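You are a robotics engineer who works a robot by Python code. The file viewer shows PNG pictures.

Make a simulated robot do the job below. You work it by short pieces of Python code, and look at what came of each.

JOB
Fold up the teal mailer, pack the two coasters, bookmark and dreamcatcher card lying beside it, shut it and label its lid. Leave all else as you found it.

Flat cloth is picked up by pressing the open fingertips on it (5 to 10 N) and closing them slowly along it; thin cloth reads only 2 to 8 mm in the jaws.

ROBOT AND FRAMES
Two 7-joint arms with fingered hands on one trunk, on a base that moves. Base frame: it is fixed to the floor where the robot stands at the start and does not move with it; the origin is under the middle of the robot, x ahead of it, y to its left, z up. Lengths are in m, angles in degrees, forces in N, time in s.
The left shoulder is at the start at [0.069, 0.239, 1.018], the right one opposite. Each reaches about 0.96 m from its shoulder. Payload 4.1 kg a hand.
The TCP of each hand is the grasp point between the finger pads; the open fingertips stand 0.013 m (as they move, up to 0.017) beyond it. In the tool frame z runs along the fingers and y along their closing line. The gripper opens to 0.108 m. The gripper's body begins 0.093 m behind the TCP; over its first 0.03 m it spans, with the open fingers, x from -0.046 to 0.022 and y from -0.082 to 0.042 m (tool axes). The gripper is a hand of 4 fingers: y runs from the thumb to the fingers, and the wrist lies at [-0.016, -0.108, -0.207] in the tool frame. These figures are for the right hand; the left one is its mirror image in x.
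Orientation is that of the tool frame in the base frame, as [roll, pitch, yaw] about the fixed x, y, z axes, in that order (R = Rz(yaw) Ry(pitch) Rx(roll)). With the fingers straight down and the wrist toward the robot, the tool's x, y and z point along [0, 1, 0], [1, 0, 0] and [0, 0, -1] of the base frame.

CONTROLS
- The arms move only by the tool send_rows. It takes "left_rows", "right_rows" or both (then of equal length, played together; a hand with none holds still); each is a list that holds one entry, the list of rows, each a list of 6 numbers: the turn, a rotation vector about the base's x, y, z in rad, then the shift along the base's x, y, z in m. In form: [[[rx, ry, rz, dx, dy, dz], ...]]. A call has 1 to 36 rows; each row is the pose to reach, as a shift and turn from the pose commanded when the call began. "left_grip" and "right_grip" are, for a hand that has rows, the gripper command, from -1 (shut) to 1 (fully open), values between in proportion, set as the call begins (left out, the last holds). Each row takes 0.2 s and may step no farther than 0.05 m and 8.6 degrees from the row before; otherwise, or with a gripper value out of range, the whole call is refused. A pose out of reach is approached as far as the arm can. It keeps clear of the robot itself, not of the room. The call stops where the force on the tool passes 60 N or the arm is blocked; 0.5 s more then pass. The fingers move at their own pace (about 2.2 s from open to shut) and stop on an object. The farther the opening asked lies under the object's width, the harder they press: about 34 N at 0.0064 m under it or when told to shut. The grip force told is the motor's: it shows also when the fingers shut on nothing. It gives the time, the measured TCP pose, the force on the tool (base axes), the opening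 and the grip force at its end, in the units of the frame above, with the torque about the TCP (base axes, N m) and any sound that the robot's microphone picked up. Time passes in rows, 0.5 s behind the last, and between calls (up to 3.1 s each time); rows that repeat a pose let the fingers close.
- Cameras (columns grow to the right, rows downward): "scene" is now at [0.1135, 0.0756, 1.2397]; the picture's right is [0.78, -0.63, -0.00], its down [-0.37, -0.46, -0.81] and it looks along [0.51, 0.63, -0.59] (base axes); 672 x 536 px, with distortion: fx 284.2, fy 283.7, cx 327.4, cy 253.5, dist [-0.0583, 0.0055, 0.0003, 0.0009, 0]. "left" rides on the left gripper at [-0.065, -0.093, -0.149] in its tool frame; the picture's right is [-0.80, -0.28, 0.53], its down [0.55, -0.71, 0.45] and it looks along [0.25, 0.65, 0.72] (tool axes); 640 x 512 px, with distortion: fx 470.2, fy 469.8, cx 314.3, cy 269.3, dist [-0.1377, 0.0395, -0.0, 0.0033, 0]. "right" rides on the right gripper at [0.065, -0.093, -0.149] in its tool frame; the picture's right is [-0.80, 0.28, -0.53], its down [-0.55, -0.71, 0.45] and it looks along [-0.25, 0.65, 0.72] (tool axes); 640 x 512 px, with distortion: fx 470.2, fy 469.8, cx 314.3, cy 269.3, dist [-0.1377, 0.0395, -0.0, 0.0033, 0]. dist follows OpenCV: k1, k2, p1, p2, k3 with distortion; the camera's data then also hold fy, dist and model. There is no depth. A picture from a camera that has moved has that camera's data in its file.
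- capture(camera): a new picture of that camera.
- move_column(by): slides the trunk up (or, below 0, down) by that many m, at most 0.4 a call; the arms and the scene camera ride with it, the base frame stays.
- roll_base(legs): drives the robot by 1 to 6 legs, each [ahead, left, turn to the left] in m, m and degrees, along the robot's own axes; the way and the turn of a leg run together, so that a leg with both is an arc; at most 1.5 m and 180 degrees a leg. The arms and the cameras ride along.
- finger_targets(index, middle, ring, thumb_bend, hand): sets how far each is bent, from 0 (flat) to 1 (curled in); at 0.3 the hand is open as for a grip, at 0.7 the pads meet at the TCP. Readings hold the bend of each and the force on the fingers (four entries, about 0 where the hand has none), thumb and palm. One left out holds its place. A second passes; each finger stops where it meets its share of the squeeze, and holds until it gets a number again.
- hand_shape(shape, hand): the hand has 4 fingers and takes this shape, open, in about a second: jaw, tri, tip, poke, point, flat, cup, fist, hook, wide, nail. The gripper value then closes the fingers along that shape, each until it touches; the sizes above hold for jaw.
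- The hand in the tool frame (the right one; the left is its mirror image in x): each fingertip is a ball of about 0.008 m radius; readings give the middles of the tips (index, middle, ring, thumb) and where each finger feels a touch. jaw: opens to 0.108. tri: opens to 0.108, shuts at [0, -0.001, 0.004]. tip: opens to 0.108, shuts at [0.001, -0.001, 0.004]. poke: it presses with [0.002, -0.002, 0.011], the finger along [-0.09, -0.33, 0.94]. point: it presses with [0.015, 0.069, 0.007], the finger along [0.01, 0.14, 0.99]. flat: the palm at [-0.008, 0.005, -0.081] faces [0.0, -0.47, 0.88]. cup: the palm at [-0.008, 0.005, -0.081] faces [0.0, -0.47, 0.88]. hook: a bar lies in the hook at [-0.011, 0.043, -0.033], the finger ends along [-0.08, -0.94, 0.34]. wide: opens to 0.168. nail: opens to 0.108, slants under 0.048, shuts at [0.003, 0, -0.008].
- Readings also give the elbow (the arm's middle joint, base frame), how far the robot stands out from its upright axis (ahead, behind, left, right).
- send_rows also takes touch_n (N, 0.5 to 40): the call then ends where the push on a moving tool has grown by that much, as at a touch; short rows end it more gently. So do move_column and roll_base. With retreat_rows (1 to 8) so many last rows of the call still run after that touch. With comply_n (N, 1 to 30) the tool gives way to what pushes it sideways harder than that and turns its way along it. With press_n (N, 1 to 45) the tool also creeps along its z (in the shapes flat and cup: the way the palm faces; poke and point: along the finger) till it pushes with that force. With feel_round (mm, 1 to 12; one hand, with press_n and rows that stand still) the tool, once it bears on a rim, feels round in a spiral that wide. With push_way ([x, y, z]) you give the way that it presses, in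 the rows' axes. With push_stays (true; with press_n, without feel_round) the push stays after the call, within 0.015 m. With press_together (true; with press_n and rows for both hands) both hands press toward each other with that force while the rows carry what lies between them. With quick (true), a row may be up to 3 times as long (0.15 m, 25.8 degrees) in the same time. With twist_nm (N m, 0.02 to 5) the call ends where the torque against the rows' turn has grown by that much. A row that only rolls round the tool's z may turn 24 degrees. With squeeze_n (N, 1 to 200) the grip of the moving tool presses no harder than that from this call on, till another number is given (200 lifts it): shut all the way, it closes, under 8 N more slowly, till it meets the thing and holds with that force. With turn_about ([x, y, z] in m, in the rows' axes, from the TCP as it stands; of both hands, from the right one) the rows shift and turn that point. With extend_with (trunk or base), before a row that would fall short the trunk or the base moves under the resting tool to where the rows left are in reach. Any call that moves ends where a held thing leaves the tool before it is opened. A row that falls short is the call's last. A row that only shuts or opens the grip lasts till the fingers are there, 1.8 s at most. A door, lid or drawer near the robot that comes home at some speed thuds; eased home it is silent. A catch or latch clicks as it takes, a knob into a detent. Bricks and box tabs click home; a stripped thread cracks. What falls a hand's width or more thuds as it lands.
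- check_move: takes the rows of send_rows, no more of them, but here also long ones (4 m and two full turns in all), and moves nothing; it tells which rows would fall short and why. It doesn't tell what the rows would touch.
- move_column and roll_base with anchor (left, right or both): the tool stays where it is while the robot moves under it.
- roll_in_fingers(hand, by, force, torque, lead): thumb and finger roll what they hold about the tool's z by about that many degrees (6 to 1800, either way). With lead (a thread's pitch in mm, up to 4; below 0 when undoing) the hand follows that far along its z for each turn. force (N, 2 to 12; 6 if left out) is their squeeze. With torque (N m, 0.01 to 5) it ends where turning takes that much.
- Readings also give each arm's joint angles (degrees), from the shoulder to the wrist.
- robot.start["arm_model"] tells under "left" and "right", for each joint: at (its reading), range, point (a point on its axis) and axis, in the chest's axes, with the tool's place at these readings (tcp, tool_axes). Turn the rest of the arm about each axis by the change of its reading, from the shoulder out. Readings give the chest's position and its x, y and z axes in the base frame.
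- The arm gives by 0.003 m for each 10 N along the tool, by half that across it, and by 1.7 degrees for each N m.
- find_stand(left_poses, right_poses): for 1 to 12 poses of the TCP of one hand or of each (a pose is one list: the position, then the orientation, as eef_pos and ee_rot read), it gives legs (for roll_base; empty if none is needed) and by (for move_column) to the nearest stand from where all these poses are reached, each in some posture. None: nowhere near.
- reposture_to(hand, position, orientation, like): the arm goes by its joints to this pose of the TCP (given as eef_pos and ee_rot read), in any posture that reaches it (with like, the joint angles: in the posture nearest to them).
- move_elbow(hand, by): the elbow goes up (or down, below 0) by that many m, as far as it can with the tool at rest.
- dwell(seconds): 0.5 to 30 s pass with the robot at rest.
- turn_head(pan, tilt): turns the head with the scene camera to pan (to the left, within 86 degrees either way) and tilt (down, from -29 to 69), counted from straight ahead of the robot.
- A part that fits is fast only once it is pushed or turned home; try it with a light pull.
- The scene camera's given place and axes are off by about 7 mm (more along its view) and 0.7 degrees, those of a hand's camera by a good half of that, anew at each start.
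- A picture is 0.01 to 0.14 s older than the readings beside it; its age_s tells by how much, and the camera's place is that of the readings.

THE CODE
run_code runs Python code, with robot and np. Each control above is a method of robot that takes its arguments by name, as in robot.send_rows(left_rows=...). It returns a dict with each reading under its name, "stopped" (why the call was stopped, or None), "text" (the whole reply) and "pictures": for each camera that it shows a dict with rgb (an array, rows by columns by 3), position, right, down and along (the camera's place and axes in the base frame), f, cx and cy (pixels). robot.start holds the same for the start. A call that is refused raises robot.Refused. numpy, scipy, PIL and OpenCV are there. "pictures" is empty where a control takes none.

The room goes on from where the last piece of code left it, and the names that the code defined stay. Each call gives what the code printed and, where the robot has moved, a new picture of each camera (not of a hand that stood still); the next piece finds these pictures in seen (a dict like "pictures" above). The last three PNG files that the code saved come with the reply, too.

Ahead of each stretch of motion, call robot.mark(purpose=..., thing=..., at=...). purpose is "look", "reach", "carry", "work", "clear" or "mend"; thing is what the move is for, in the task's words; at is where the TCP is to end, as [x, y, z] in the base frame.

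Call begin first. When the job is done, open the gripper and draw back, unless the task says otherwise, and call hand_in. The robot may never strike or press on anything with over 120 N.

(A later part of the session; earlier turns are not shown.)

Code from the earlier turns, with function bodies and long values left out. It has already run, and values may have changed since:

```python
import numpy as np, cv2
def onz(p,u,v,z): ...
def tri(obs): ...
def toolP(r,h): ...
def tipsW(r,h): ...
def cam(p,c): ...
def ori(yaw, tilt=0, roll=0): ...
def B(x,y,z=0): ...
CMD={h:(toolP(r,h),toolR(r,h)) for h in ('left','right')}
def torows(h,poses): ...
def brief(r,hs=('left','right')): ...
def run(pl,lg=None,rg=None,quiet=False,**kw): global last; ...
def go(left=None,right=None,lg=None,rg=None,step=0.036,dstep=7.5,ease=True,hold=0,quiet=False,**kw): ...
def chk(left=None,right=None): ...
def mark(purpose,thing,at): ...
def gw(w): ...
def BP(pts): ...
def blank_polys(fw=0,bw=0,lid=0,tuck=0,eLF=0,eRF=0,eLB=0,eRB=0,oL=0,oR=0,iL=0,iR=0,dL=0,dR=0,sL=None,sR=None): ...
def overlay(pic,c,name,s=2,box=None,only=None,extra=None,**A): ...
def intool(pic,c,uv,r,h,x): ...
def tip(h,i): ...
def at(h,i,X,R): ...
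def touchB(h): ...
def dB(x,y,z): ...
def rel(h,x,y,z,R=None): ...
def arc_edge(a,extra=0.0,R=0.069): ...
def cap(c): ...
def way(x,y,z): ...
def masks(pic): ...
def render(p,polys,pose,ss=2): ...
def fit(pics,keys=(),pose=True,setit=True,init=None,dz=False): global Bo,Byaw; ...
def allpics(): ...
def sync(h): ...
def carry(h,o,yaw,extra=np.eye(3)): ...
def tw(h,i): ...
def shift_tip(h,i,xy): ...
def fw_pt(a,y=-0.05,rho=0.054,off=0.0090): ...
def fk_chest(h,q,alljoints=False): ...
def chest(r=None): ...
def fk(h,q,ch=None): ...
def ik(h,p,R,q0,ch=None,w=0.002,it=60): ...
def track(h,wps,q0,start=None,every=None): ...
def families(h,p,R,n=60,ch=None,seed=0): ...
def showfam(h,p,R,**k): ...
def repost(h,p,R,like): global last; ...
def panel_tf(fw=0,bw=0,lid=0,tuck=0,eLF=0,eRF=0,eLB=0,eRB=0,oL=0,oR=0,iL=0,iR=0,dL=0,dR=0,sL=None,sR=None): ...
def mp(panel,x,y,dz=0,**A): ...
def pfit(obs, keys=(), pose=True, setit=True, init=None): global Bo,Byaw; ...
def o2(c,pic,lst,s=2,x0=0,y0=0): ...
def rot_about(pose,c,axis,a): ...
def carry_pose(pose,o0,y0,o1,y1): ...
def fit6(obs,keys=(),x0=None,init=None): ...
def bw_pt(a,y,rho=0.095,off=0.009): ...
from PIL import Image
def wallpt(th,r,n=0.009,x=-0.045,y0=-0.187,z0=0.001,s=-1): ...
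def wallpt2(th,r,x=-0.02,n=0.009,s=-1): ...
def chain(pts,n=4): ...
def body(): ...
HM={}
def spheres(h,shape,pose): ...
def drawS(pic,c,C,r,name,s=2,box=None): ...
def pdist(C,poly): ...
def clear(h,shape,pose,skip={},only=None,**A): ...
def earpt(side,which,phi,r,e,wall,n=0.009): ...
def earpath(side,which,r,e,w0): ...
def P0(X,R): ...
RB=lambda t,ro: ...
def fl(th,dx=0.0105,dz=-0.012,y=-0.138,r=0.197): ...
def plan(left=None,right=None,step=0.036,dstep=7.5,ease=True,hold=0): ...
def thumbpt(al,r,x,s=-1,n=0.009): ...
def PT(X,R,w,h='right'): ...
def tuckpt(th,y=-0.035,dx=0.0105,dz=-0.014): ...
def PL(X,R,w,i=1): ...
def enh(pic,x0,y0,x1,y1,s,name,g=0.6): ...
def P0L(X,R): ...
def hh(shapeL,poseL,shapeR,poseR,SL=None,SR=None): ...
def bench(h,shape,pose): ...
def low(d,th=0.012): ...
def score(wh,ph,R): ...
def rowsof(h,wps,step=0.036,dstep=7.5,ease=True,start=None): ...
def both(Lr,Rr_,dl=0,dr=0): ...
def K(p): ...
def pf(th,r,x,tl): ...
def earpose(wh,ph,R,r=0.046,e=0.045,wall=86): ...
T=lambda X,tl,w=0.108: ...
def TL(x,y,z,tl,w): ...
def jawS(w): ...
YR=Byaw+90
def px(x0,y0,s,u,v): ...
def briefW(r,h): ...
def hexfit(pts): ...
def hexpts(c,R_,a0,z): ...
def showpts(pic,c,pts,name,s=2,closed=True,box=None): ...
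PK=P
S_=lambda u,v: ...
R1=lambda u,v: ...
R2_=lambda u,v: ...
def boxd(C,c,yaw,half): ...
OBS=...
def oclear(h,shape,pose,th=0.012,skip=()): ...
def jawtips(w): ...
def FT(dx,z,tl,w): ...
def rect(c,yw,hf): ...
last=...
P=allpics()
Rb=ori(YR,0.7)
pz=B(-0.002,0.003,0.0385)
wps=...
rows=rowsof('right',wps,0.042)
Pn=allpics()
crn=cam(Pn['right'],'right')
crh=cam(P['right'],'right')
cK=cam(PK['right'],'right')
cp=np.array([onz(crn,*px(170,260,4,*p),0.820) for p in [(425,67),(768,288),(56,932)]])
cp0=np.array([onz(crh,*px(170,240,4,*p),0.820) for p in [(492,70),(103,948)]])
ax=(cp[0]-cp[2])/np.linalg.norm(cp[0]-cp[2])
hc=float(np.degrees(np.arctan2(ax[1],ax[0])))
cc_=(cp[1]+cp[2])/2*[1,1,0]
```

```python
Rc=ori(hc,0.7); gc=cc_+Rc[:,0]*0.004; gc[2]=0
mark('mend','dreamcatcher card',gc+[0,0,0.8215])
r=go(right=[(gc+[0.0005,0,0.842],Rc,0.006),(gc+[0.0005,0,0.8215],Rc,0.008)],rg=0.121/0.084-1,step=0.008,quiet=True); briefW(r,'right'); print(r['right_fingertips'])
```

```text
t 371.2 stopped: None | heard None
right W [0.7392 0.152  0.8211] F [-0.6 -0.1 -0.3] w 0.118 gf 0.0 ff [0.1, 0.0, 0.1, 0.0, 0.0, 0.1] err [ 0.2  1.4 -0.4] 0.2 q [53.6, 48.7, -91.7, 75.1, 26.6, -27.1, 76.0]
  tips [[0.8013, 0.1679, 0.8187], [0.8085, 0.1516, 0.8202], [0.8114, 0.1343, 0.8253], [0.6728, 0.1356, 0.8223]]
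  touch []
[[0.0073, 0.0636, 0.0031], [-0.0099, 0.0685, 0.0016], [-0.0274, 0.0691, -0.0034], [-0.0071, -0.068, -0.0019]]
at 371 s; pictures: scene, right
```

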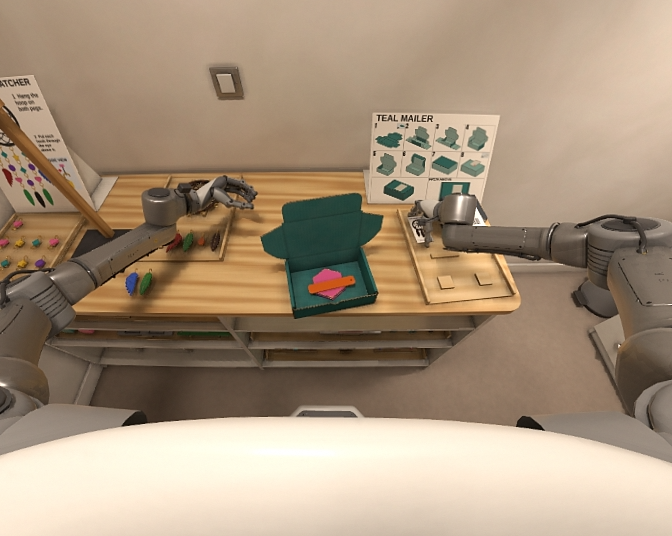

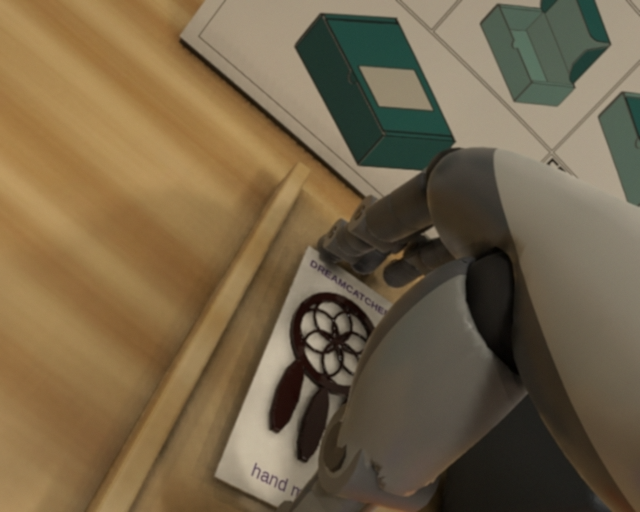

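```python
r=go(right=[(CMD['right'][0]+[0.0005,-0.0005,0.002],Rc)],rg=0.098/0.084-1,squeeze_n=8,hold=4,quiet=True); briefW(r,'right'); print(r['right_fingertips'],r['right_bend'])
P=allpics(); enh(P['right'],190,200,420,512,3,'a.png',0.9)
```

```text
t 372.7 stopped: None | heard None
right W [0.7387 0.1525 0.8244] F [0.7 0.2 2.6] w 0.1115 gf 4.7 ff [2.9, 0.0, 0.9, 0.0, 3.3, 0.0] err [-0.9  2.5  0.9] 0.2 q [54.0, 49.0, -91.9, 75.4, 27.1, -27.2, 75.8]
  tips [[0.7955, 0.1684, 0.8204], [0.8027, 0.1515, 0.8228], [0.8011, 0.1337, 0.8242], [0.6775, 0.1362, 0.8232]]
  touch [[0.7878, 0.1665, 0.8228], None, [0.7945, 0.1342, 0.8235], [0.6831, 0.1366, 0.8188]]
[[0.0079, 0.0584, 0.0046], [-0.0098, 0.0632, 0.0023], [-0.0272, 0.0592, 0.0009], [-0.0077, -0.0629, 0.0006]] [0.32, 0.3, 0.33, 0.34]
at 373 s; pictures: scene, right, a.png
```

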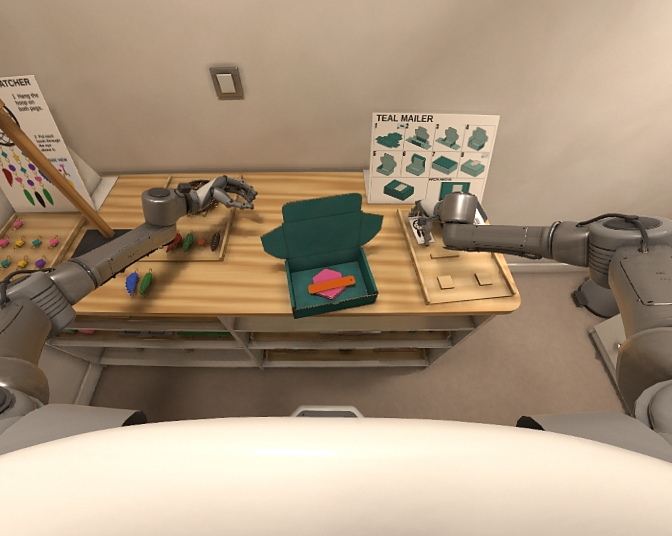

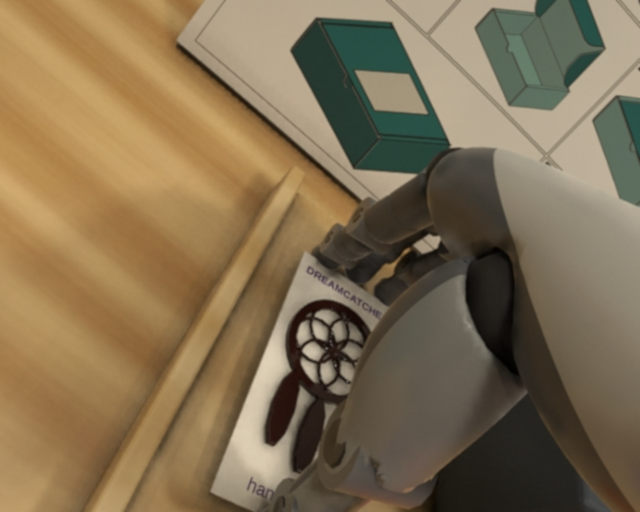

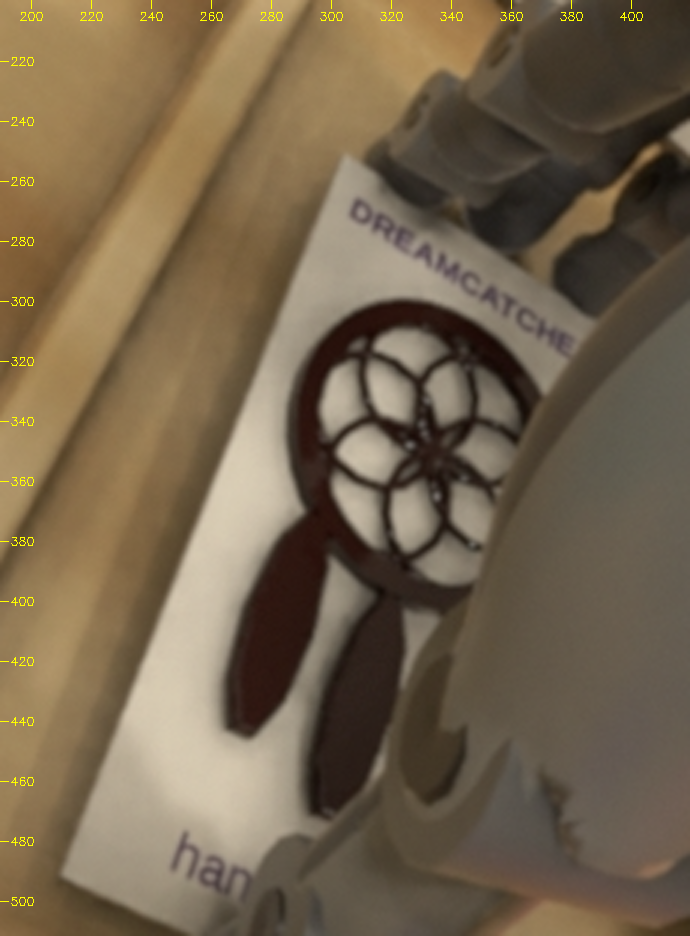

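```python
Rc=ori(hc,1.0,7); gc=cc_+ori(hc,0)[:,0]*0.008; gc[2]=0
r=go(right=[CMD['right'],(gc+[0,-0.001,0.8218],Rc)],rg=0.124/0.084-1,dstep=3,step=0.003,quiet=True); briefW(r,'right'); print(r['right_fingertips'])
P=allpics(); crn=cam(P['right'],'right'); enh(P['right'],170,200,420,512,3,'a.png',0.9)
```

```text
t 374.0 stopped: None | heard None
right W [0.7368 0.1556 0.8232] F [0.5 0.4 0. ] w 0.1248 gf 0.1 ff [0.1, 0.1, 0.1, 0.1, 0.2, 0.0] err [-1.2  2.   1.4] 0.1 q [52.7, 49.8, -90.8, 74.0, 31.2, -19.5, 74.8]
  tips [[0.8033, 0.1734, 0.8268], [0.8072, 0.155, 0.8226], [0.8104, 0.1373, 0.8256], [0.6688, 0.1386, 0.8241]]
  touch []
[[0.0088, 0.0683, -0.0013], [-0.0103, 0.0696, 0.0005], [-0.0278, 0.0704, -0.0047], [-0.0072, -0.0697, -0.003]]
at 374 s; pictures: scene, right, a.png
```

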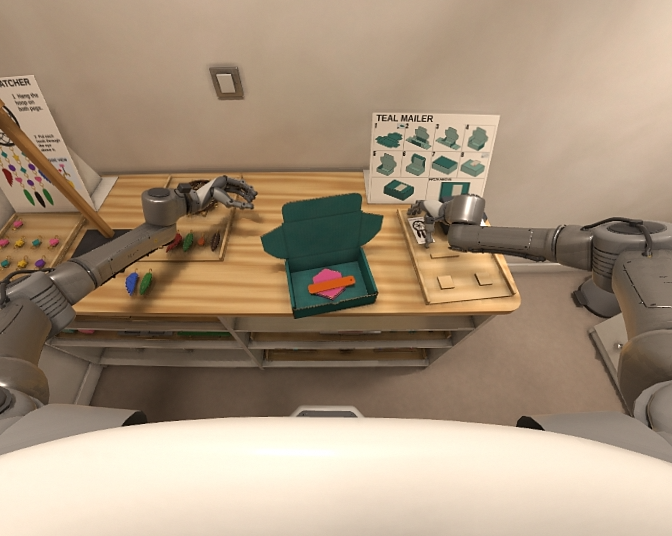

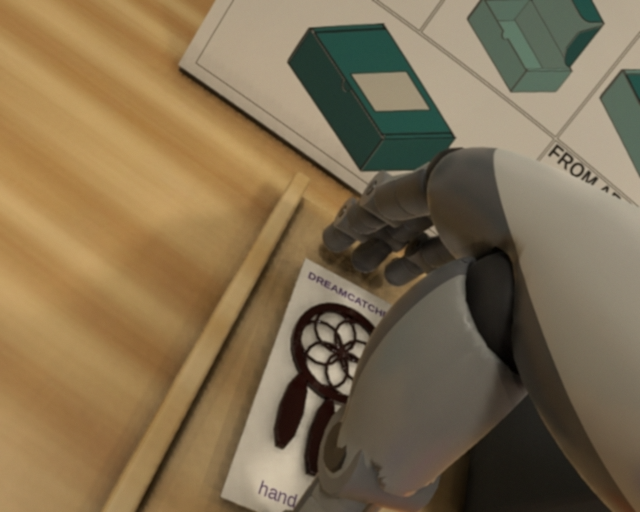

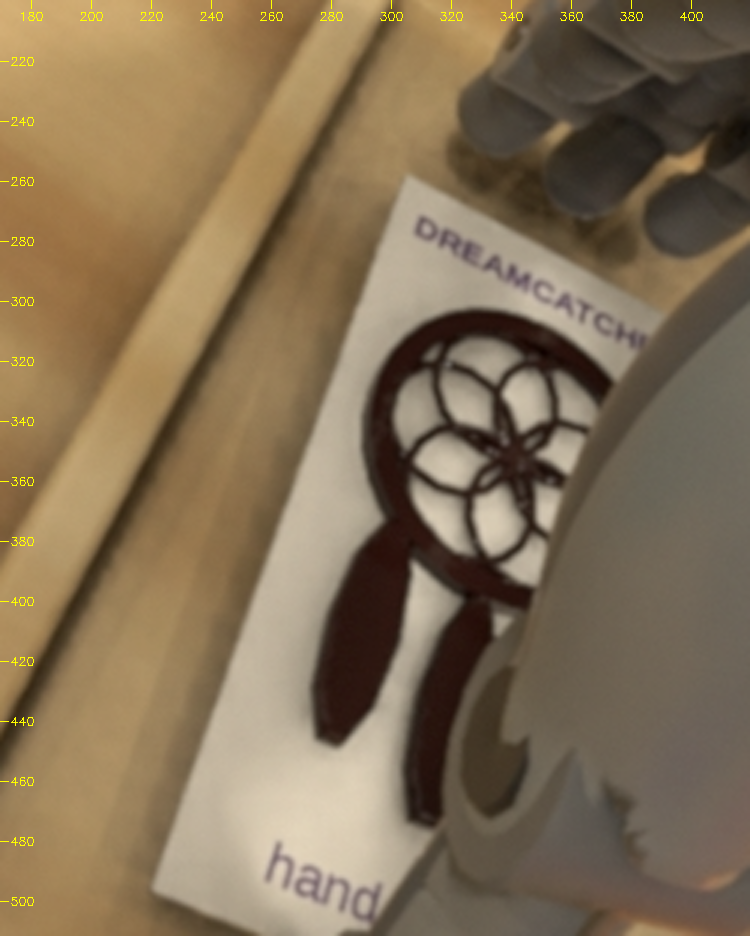

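```python
cp=np.array([onz(crn,*px(170,200,3,*p),0.820) for p in [(408,174),(660,315),(151,888)]]); print(cp.round(4),np.linalg.norm(cp[0]-cp[2]))
ax=(cp[0]-cp[2])/np.linalg.norm(cp[0]-cp[2]); hc=float(np.degrees(np.arctan2(ax[1],ax[0]))); cc_=((cp[0]+cp[2])/2-0.0279*np.array([-ax[1],ax[0],0]))*[1,1,0]; print(hc,cc_)
Rc=ori(hc,1.0,7); want=cc_+ori(hc,0)[:,0]*0.008+ax*0.002+[0,0,0.8218]; want[2]=0.8218
err=toolP(last,'right')-CMD['right'][0]
r=go(right=[(want-err*[1,1,0.8],Rc)],step=0.004,quiet=True); briefW(r,'right')
r=go(right=[CMD['right']],rg=0.098/0.084-1,squeeze_n=8,hold=3,quiet=True); briefW(r,'right'); print(r['right_fingertips'],r['right_bend'])
P=allpics(); enh(P['right'],190,200,420,512,3,'a.png',0.9)
```

```text
[[0.7813 0.1806 0.82  ]
 [0.7879 0.1345 0.82  ]
 [0.6732 0.162  0.82  ]] 0.10967020149344531
9.791750585678502 [0.732  0.1438 0.    ]
t 374.8 stopped: None | heard None
right W [0.7325 0.1525 0.8209] F [-0.1  0.  -0.4] w 0.1241 gf 0.0 ff [0.0, 0.0, 0.0, 0.0, 0.0, 0.0] err [-1.3  2.5  0.2] 0.2 q [53.0, 50.5, -92.0, 74.1, 32.1, -17.7, 73.3]
  tips [[0.8002, 0.1733, 0.8232], [0.8028, 0.1539, 0.821], [0.8056, 0.1379, 0.8226], [0.6654, 0.1328, 0.8215]]
  touch []
t 376.7 stopped: None | heard None
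right W [0.7342 0.1527 0.8234] F [3.6 0.3 3.6] w 0.1087 gf 7.9 ff [8.5, 3.0, 1.4, 0.0, 8.9, 0.0] err [0.4 2.7 2.7] 0.2 q [53.2, 50.4, -92.1, 74.1, 32.3, -17.7, 73.3]
  tips [[0.7926, 0.1725, 0.8214], [0.7969, 0.1536, 0.8189], [0.7987, 0.136, 0.8204], [0.6751, 0.1367, 0.8196]]
  touch [[0.7871, 0.1701, 0.8203], [0.791, 0.1521, 0.8189], [0.7936, 0.1354, 0.8209], [0.6811, 0.1365, 0.8216]]
[[0.0095, 0.0608, 0.0042], [-0.01, 0.0619, 0.0043], [-0.0273, 0.0608, 0.0006], [-0.0063, -0.061, 0.0021]] [0.3, 0.3, 0.31, 0.31]
at 377 s; pictures: scene, right, a.png
```

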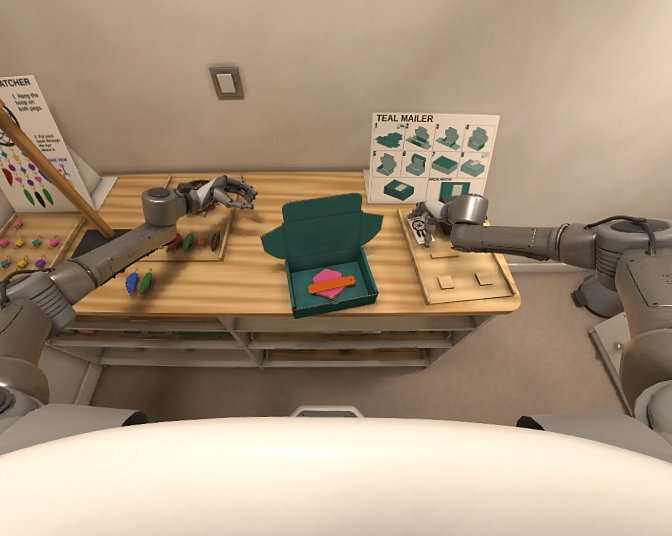

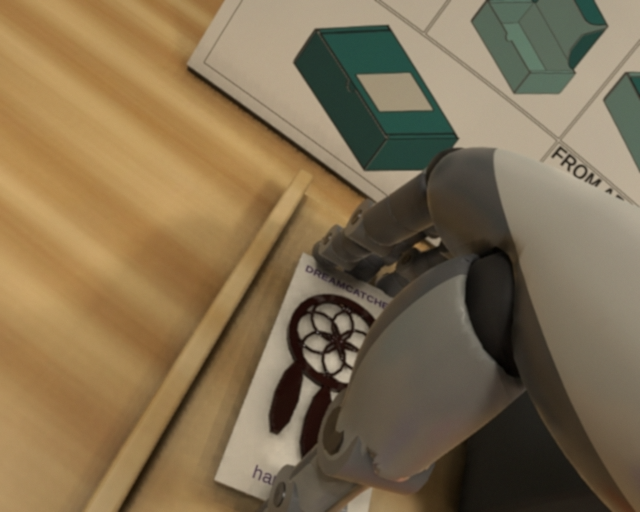

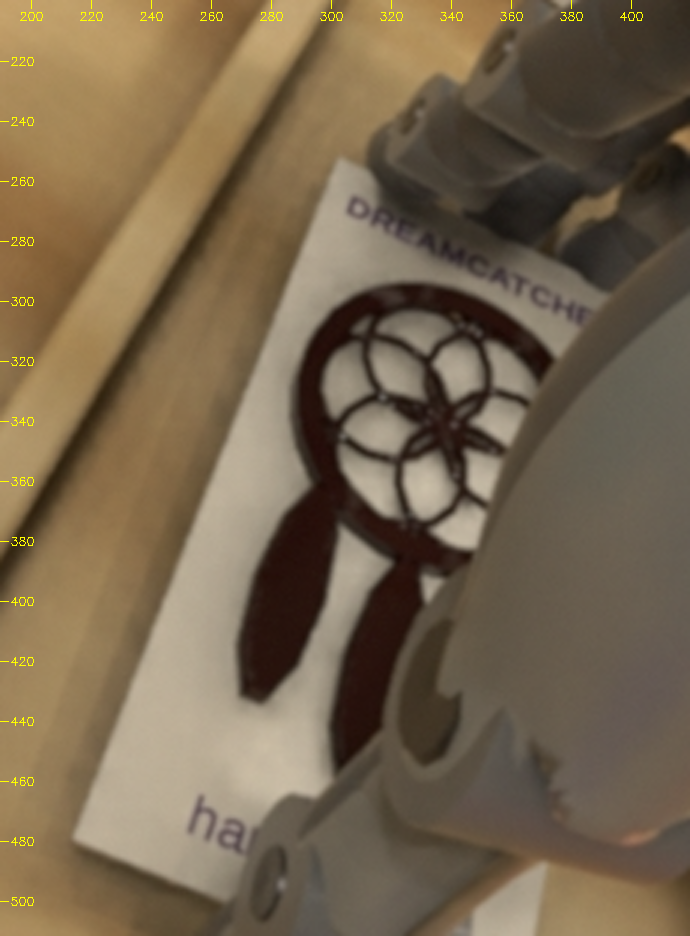

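```python
mark('carry','dreamcatcher card',pz)
r=go(right=[(CMD['right'][0]+[0.001,0.001,0.006],Rc,0.003),(CMD['right'][0]+[-0.002,0.004,0.028],Rc,0.008)],step=0.008,quiet=True); briefW(r,'right'); print(r['right_fingertips'],r['right_touch'])
```

```text
t 378.8 stopped: stopped in row 6 (right hand): the held thing left the tool; the commanded pose is now the measured one | heard None
right W [0.7299 0.1562 0.8491] F [-0.3  0.6 -0.8] w 0.1005 gf 8.2 ff [0.0, 0.0, 0.1, 0.0, 0.0, 0.0] err [-0.   0.1 -0.2] 0.0 q [55.4, 53.2, -93.1, 79.3, 32.1, -20.0, 75.1]
  tips [[0.781, 0.1731, 0.8449], [0.7849, 0.1567, 0.844], [0.7908, 0.1378, 0.8467], [0.6824, 0.1424, 0.8437]]
  touch []
Traceback (most recent call last):
  File "code205", line 2, in <module>
    r=go(right=[(CMD['right'][0]+[0.001,0.001,0.006],Rc,0.003),(CMD['right'][0]+[-0.002,0.004,0.028],Rc,0.008)],step=0.008,quiet=True); briefW(r,'right'); print(r['right_fingertips'],r['right_touch'])
                                                                                                                                                                                       ~^^^^^^^^^^^^^^^
KeyError: 'right_touch'
at 379 s; pictures: scene, right
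```

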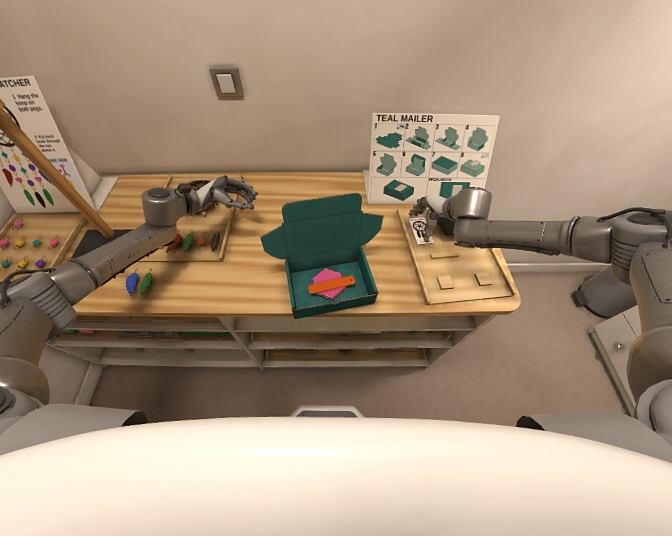

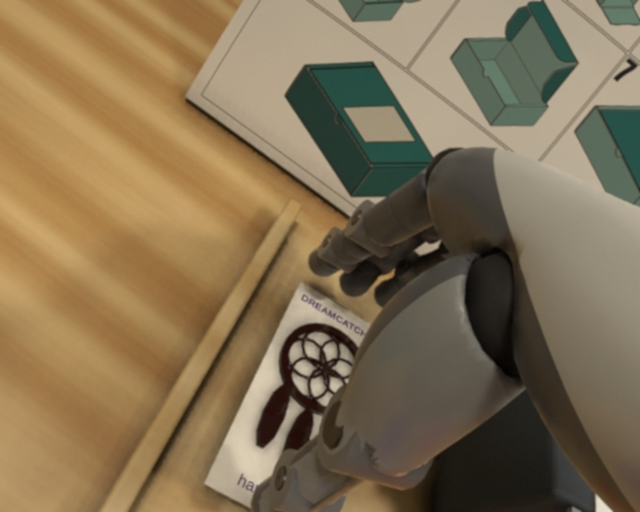

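```python
P=allpics(); crn=cam(P['right'],'right')
enh(P['right'],180,240,400,512,4,'a.png',0.8)
enh(P['left'],540,340,640,480,7,'b.png',0.7)
enh(P['scene'],395,200,445,255,16,'c.png',0.9)
```

```text
at 379 s; pictures: a.png, b.png, c.png
```

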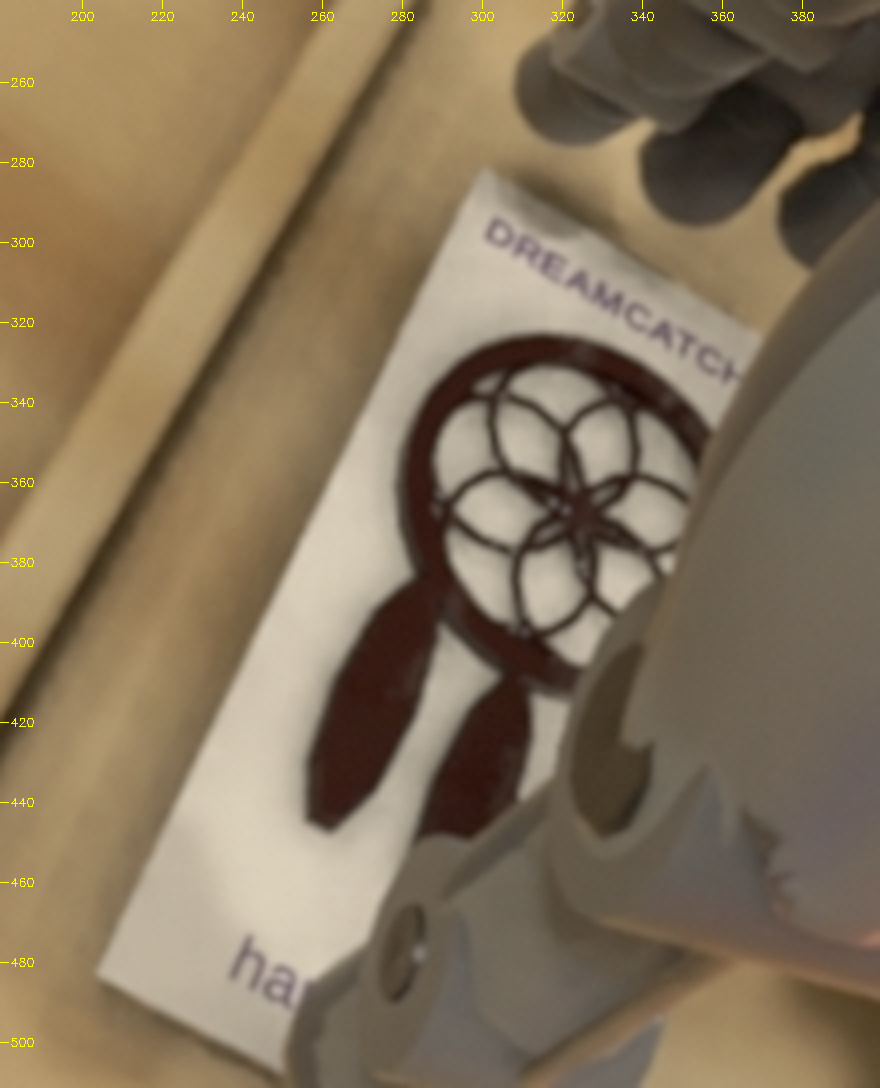

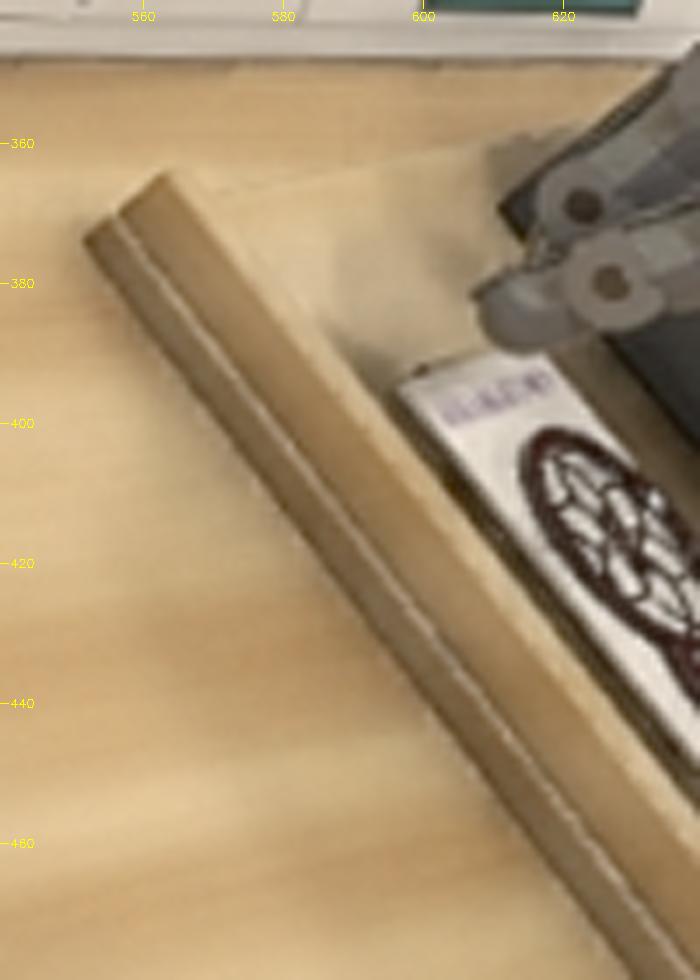

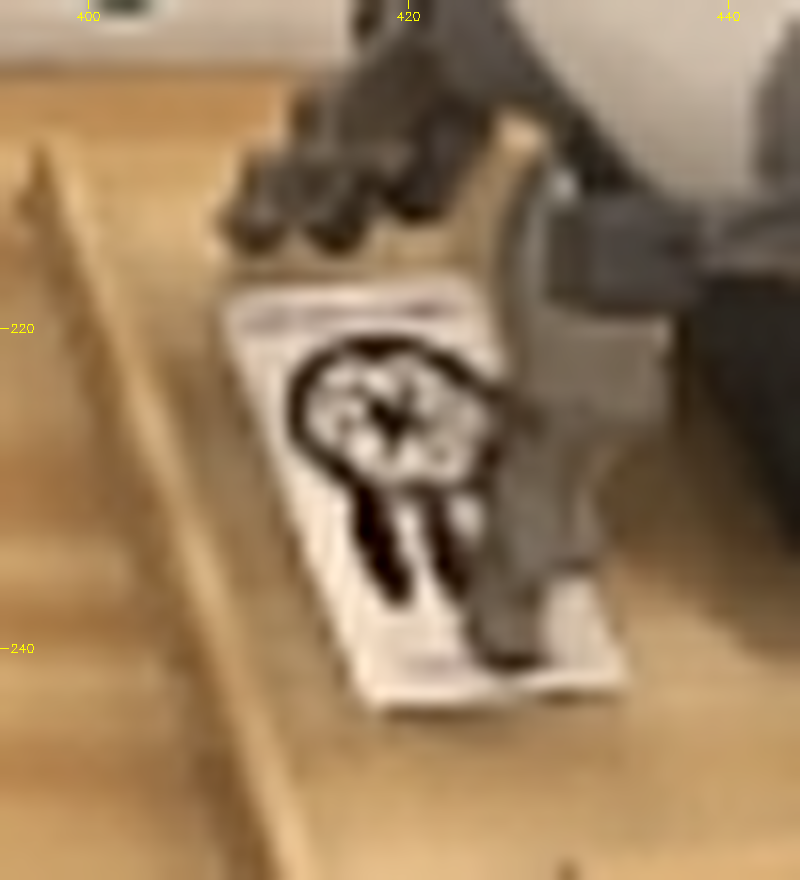

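```python
cp=np.array([onz(crn,*px(180,240,4,*p),0.820) for p in [(485,167),(760,332),(96,970)]]); print(cp.round(4),np.linalg.norm(cp[0]-cp[2]))
cs=cam(P['scene'],'scene'); print('scene',[onz(cs,*px(395,200,16,*p),0.8175).round(4) for p in [(222,298),(478,282),(632,690),(372,712)]])
print('FL',tri([(crn,*px(180,240,4,96,970)),(cs,*px(395,200,16,372,712))]),'BL',tri([(crn,*px(180,240,4,485,167)),(cs,*px(395,200,16,222,298))]))
print('rim top inner',[onz(crn,*px(180,240,4,*p),0.823)[:2].round(4) for p in [(405,10),(210,350),(0,700)]])
ax=(cp[0]-cp[2])/np.linalg.norm(cp[0]-cp[2]); hc=float(np.degrees(np.arctan2(ax[1],ax[0]))); lat=np.array([-ax[1],ax[0],0]); cc_=((cp[0]+cp[2])/2-0.0279*lat)*[1,1,0]; print(hc,cc_)
OBS['card']=((cc_[0],cc_[1],0.8193),hc,(0.055,0.028,0.0008)); OBS['rimL']=((0.648,0.1885,0.812),6.2,(0.18,0.005,0.011)); OBS['riserC']=((0.746,0.1478,0.813),6,(0.04,0.02,0.005))
for k in ('bm',): OBS.pop(k,None)
Rc=ori(hc-90,0,3); gc=cc_+ax*0.005+lat*0.0; gc[2]=0.8215
wps=[(np.array([0.73,0.152,0.868]),ori(-15,0,5)),(gc+[0,0,0.042],Rc),(gc+[0,0,0.018],Rc,0.015)]
HM['j']=jawS(0.066); print(oclear('right','j',(gc,Rc),0.02))
q=track('right',wps+[(gc,Rc)],last['right_joint angles'],start=CMD['right'])
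def armclear(h,q,pts):
    J=fk(h,q)[2]; seg=[(J[1],J[3]),(J[3],J[5]),(J[5],J[6])]; out=[]
    for p in pts:
        out.append(round(float(min(np.linalg.norm(p-(a+np.clip((p-a)@(b-a)/max(1e-9,(b-a)@(b-a)),0,1)*(b-a))) for a,b in seg)),3))
    return out
print('arm to flap tip, tuck corner',armclear('right',q,[B(*mp('dR',.263,-.1625)),B(*mp('dR',.283,-.1025)),B(*mp('tuck',.35,-.095))]),low(clear('right','j',(gc,Rc)),0.06))
chk(right=wps+[(gc,Rc)])
```

```text
[[0.7837 0.1782 0.82  ]
 [0.7889 0.1357 0.82  ]
 [0.6747 0.1657 0.82  ]] 0.1096577968568288
scene [array([0.7854, 0.1789, 0.8175]), array([0.7911, 0.1226, 0.8175]), array([0.6816, 0.1119, 0.8175]), array([0.6752, 0.1658, 0.8175])]
FL (array([0.6756, 0.1655, 0.8168]), array([0.0001, 0.0001])) BL (array([0.7878, 0.1779, 0.815 ]), array([0.0001, 0.0001]))
rim top inner [array([0.7948, 0.1989]), array([0.7355, 0.1921]), array([0.6896, 0.1879])]
6.545658935634116 [0.7324 0.1442 0.    ]
{'printer': (0.0085, 19), 'floor': (0.001, 12), 'card': (0.0038, 36), 'rimL': (-0.0011, 37), 'riserC': (0.0097, 36)}
[ 0.135 -0.332  0.068] [ 52.  51. -84.  86.  26. -47.  95.] err 0.0000 elbow [ 0.36 -0.03  1.21] wrist [0.62 0.15 1.07]
[ 0.141 -0.34   0.063] [ 55.  31. -73.  64.  38. -92. 134.] err 0.0000 elbow [0.41 0.09 1.17] wrist [0.7  0.25 1.07]
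[ 0.141 -0.34   0.039] [ 54.  29. -74.  60.  38. -89. 134.] err 0.0000 elbow [0.41 0.1  1.16] wrist [0.7  0.25 1.05]
[ 0.141 -0.34   0.021] [ 54.  27. -75.  56.  38. -86. 134.] err 0.0000 elbow [0.41 0.11 1.15] wrist [0.7  0.25 1.03]
arm to flap tip, tuck corner [0.087, 0.135, 0.147] {'dR': (0.0474, 69)}
every row is in reach
right fingertips at the last pose, as now bent (base frame): [[0.659, 0.374, 0.814], [0.643, 0.364, 0.814], [0.629, 0.353, 0.818], [0.596, 0.457, 0.814]]
at 379 s; pictures: scene
```

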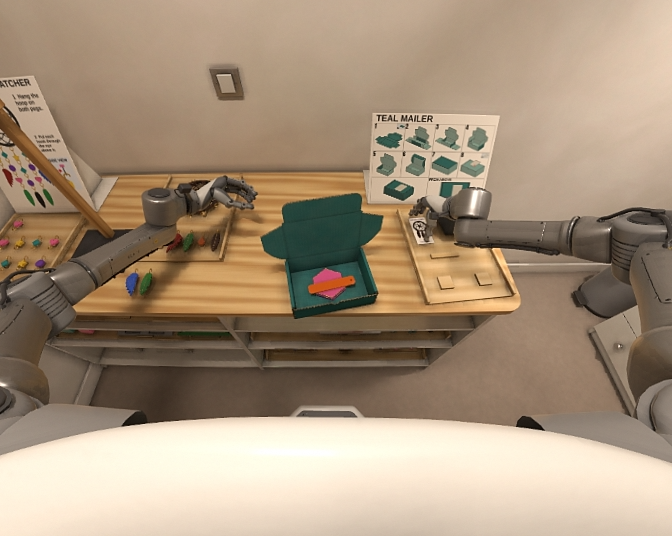

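```python
gc=cc_+ax*0.005-lat*0.0012; gc[2]=0.8212
wps=[(np.array([0.731,0.154,0.864]),ori(-20,0,5)),(gc+[0,0.002,0.036],Rc),(gc+[0,0,0.016],Rc,0.012)]
rows=rowsof('right',wps,0.03)
for i,a in enumerate(rows):
    HM['j']=jawS(max(0.063,0.1-0.01*i)); d=oclear('right','j',a,0.012)
    if d: print(i,a[0].round(3),d)
mark('mend','dreamcatcher card',gc)
r=run({'right':rows},rg=0.064/0.084-1,quiet=True); briefW(r,'right'); print(r['right_fingertips'])
P=allpics(); showpts(P['right'],'right',[rect(*OBS[k]) for k in ('card','rimL','printer','label')],'right.png')
```

```text
14 [0.737 0.144 0.844] {'printer': (0.0089, 7)}
15 [0.737 0.144 0.837] {'printer': (0.0079, 19), 'card': (0.0087, 36), 'rimL': (0.0076, 36)}
t 382.4 stopped: None | heard None
right W [0.7381 0.1446 0.8342] F [ 1.   0.2 -0.1] w 0.0647 gf 0.1 ff [0.1, 0.0, 0.1, 0.0, 0.0, 0.0] err [ 0.7  1.  -3. ] 0.1 q [53.4, 28.7, -73.3, 59.8, 36.7, -88.7, 133.8]
  tips [[0.7509, 0.107, 0.8307], [0.7327, 0.1029, 0.8295], [0.7145, 0.1016, 0.8326], [0.7304, 0.1839, 0.832]]
  touch []
[[0.0082, 0.0388, 0.0039], [-0.0104, 0.0409, 0.0041], [-0.0284, 0.0401, 0.0], [-0.0034, -0.0399, 0.0021]]
at 382 s; pictures: scene, right, right.png
```

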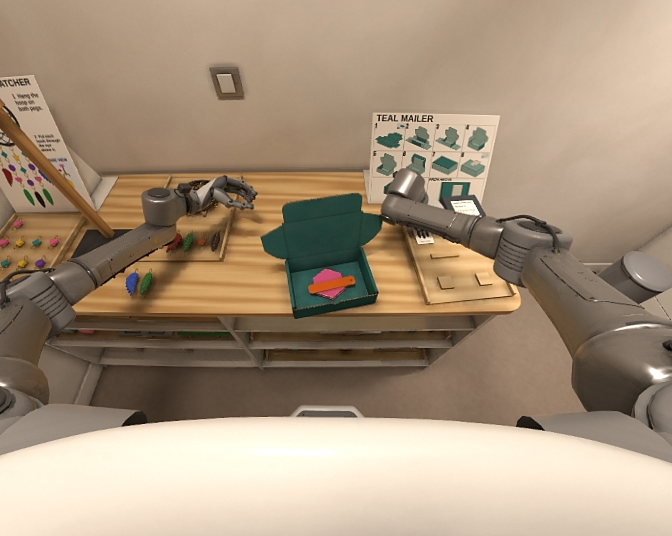

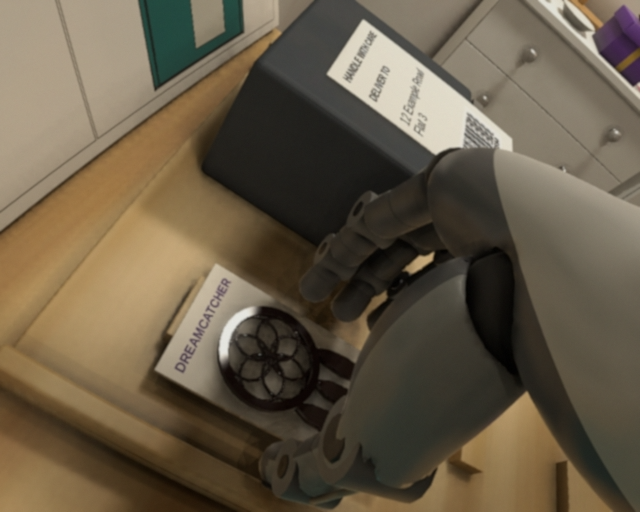

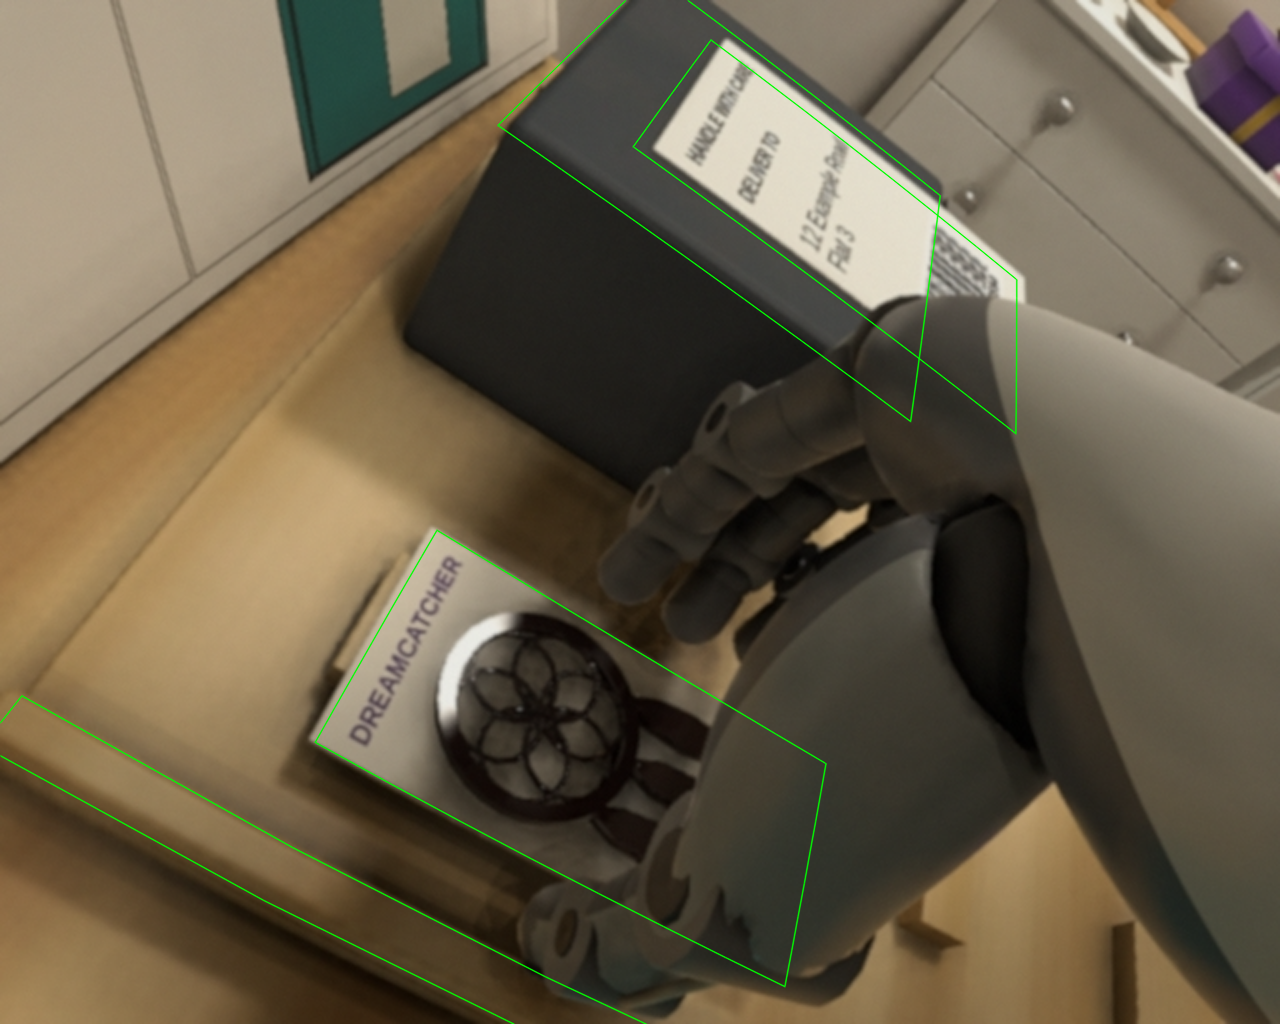

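```python
import inspect
P=allpics()
Image.fromarray(P['scene']['rgb']).resize((1344,1072),Image.BICUBIC).save('s.png')
Image.fromarray(P['right']['rgb']).resize((1280,1024),Image.BICUBIC).save('r.png')
Image.fromarray(P['left']['rgb']).resize((1280,1024),Image.BICUBIC).save('l.png')
print(tipsW(last,'right').round(4))
```

```text
[[0.7509 0.107  0.8307]
 [0.7327 0.1029 0.8295]
 [0.7145 0.1016 0.8326]
 [0.7304 0.1839 0.832 ]]
at 382 s; pictures: s.png, r.png, l.png
```

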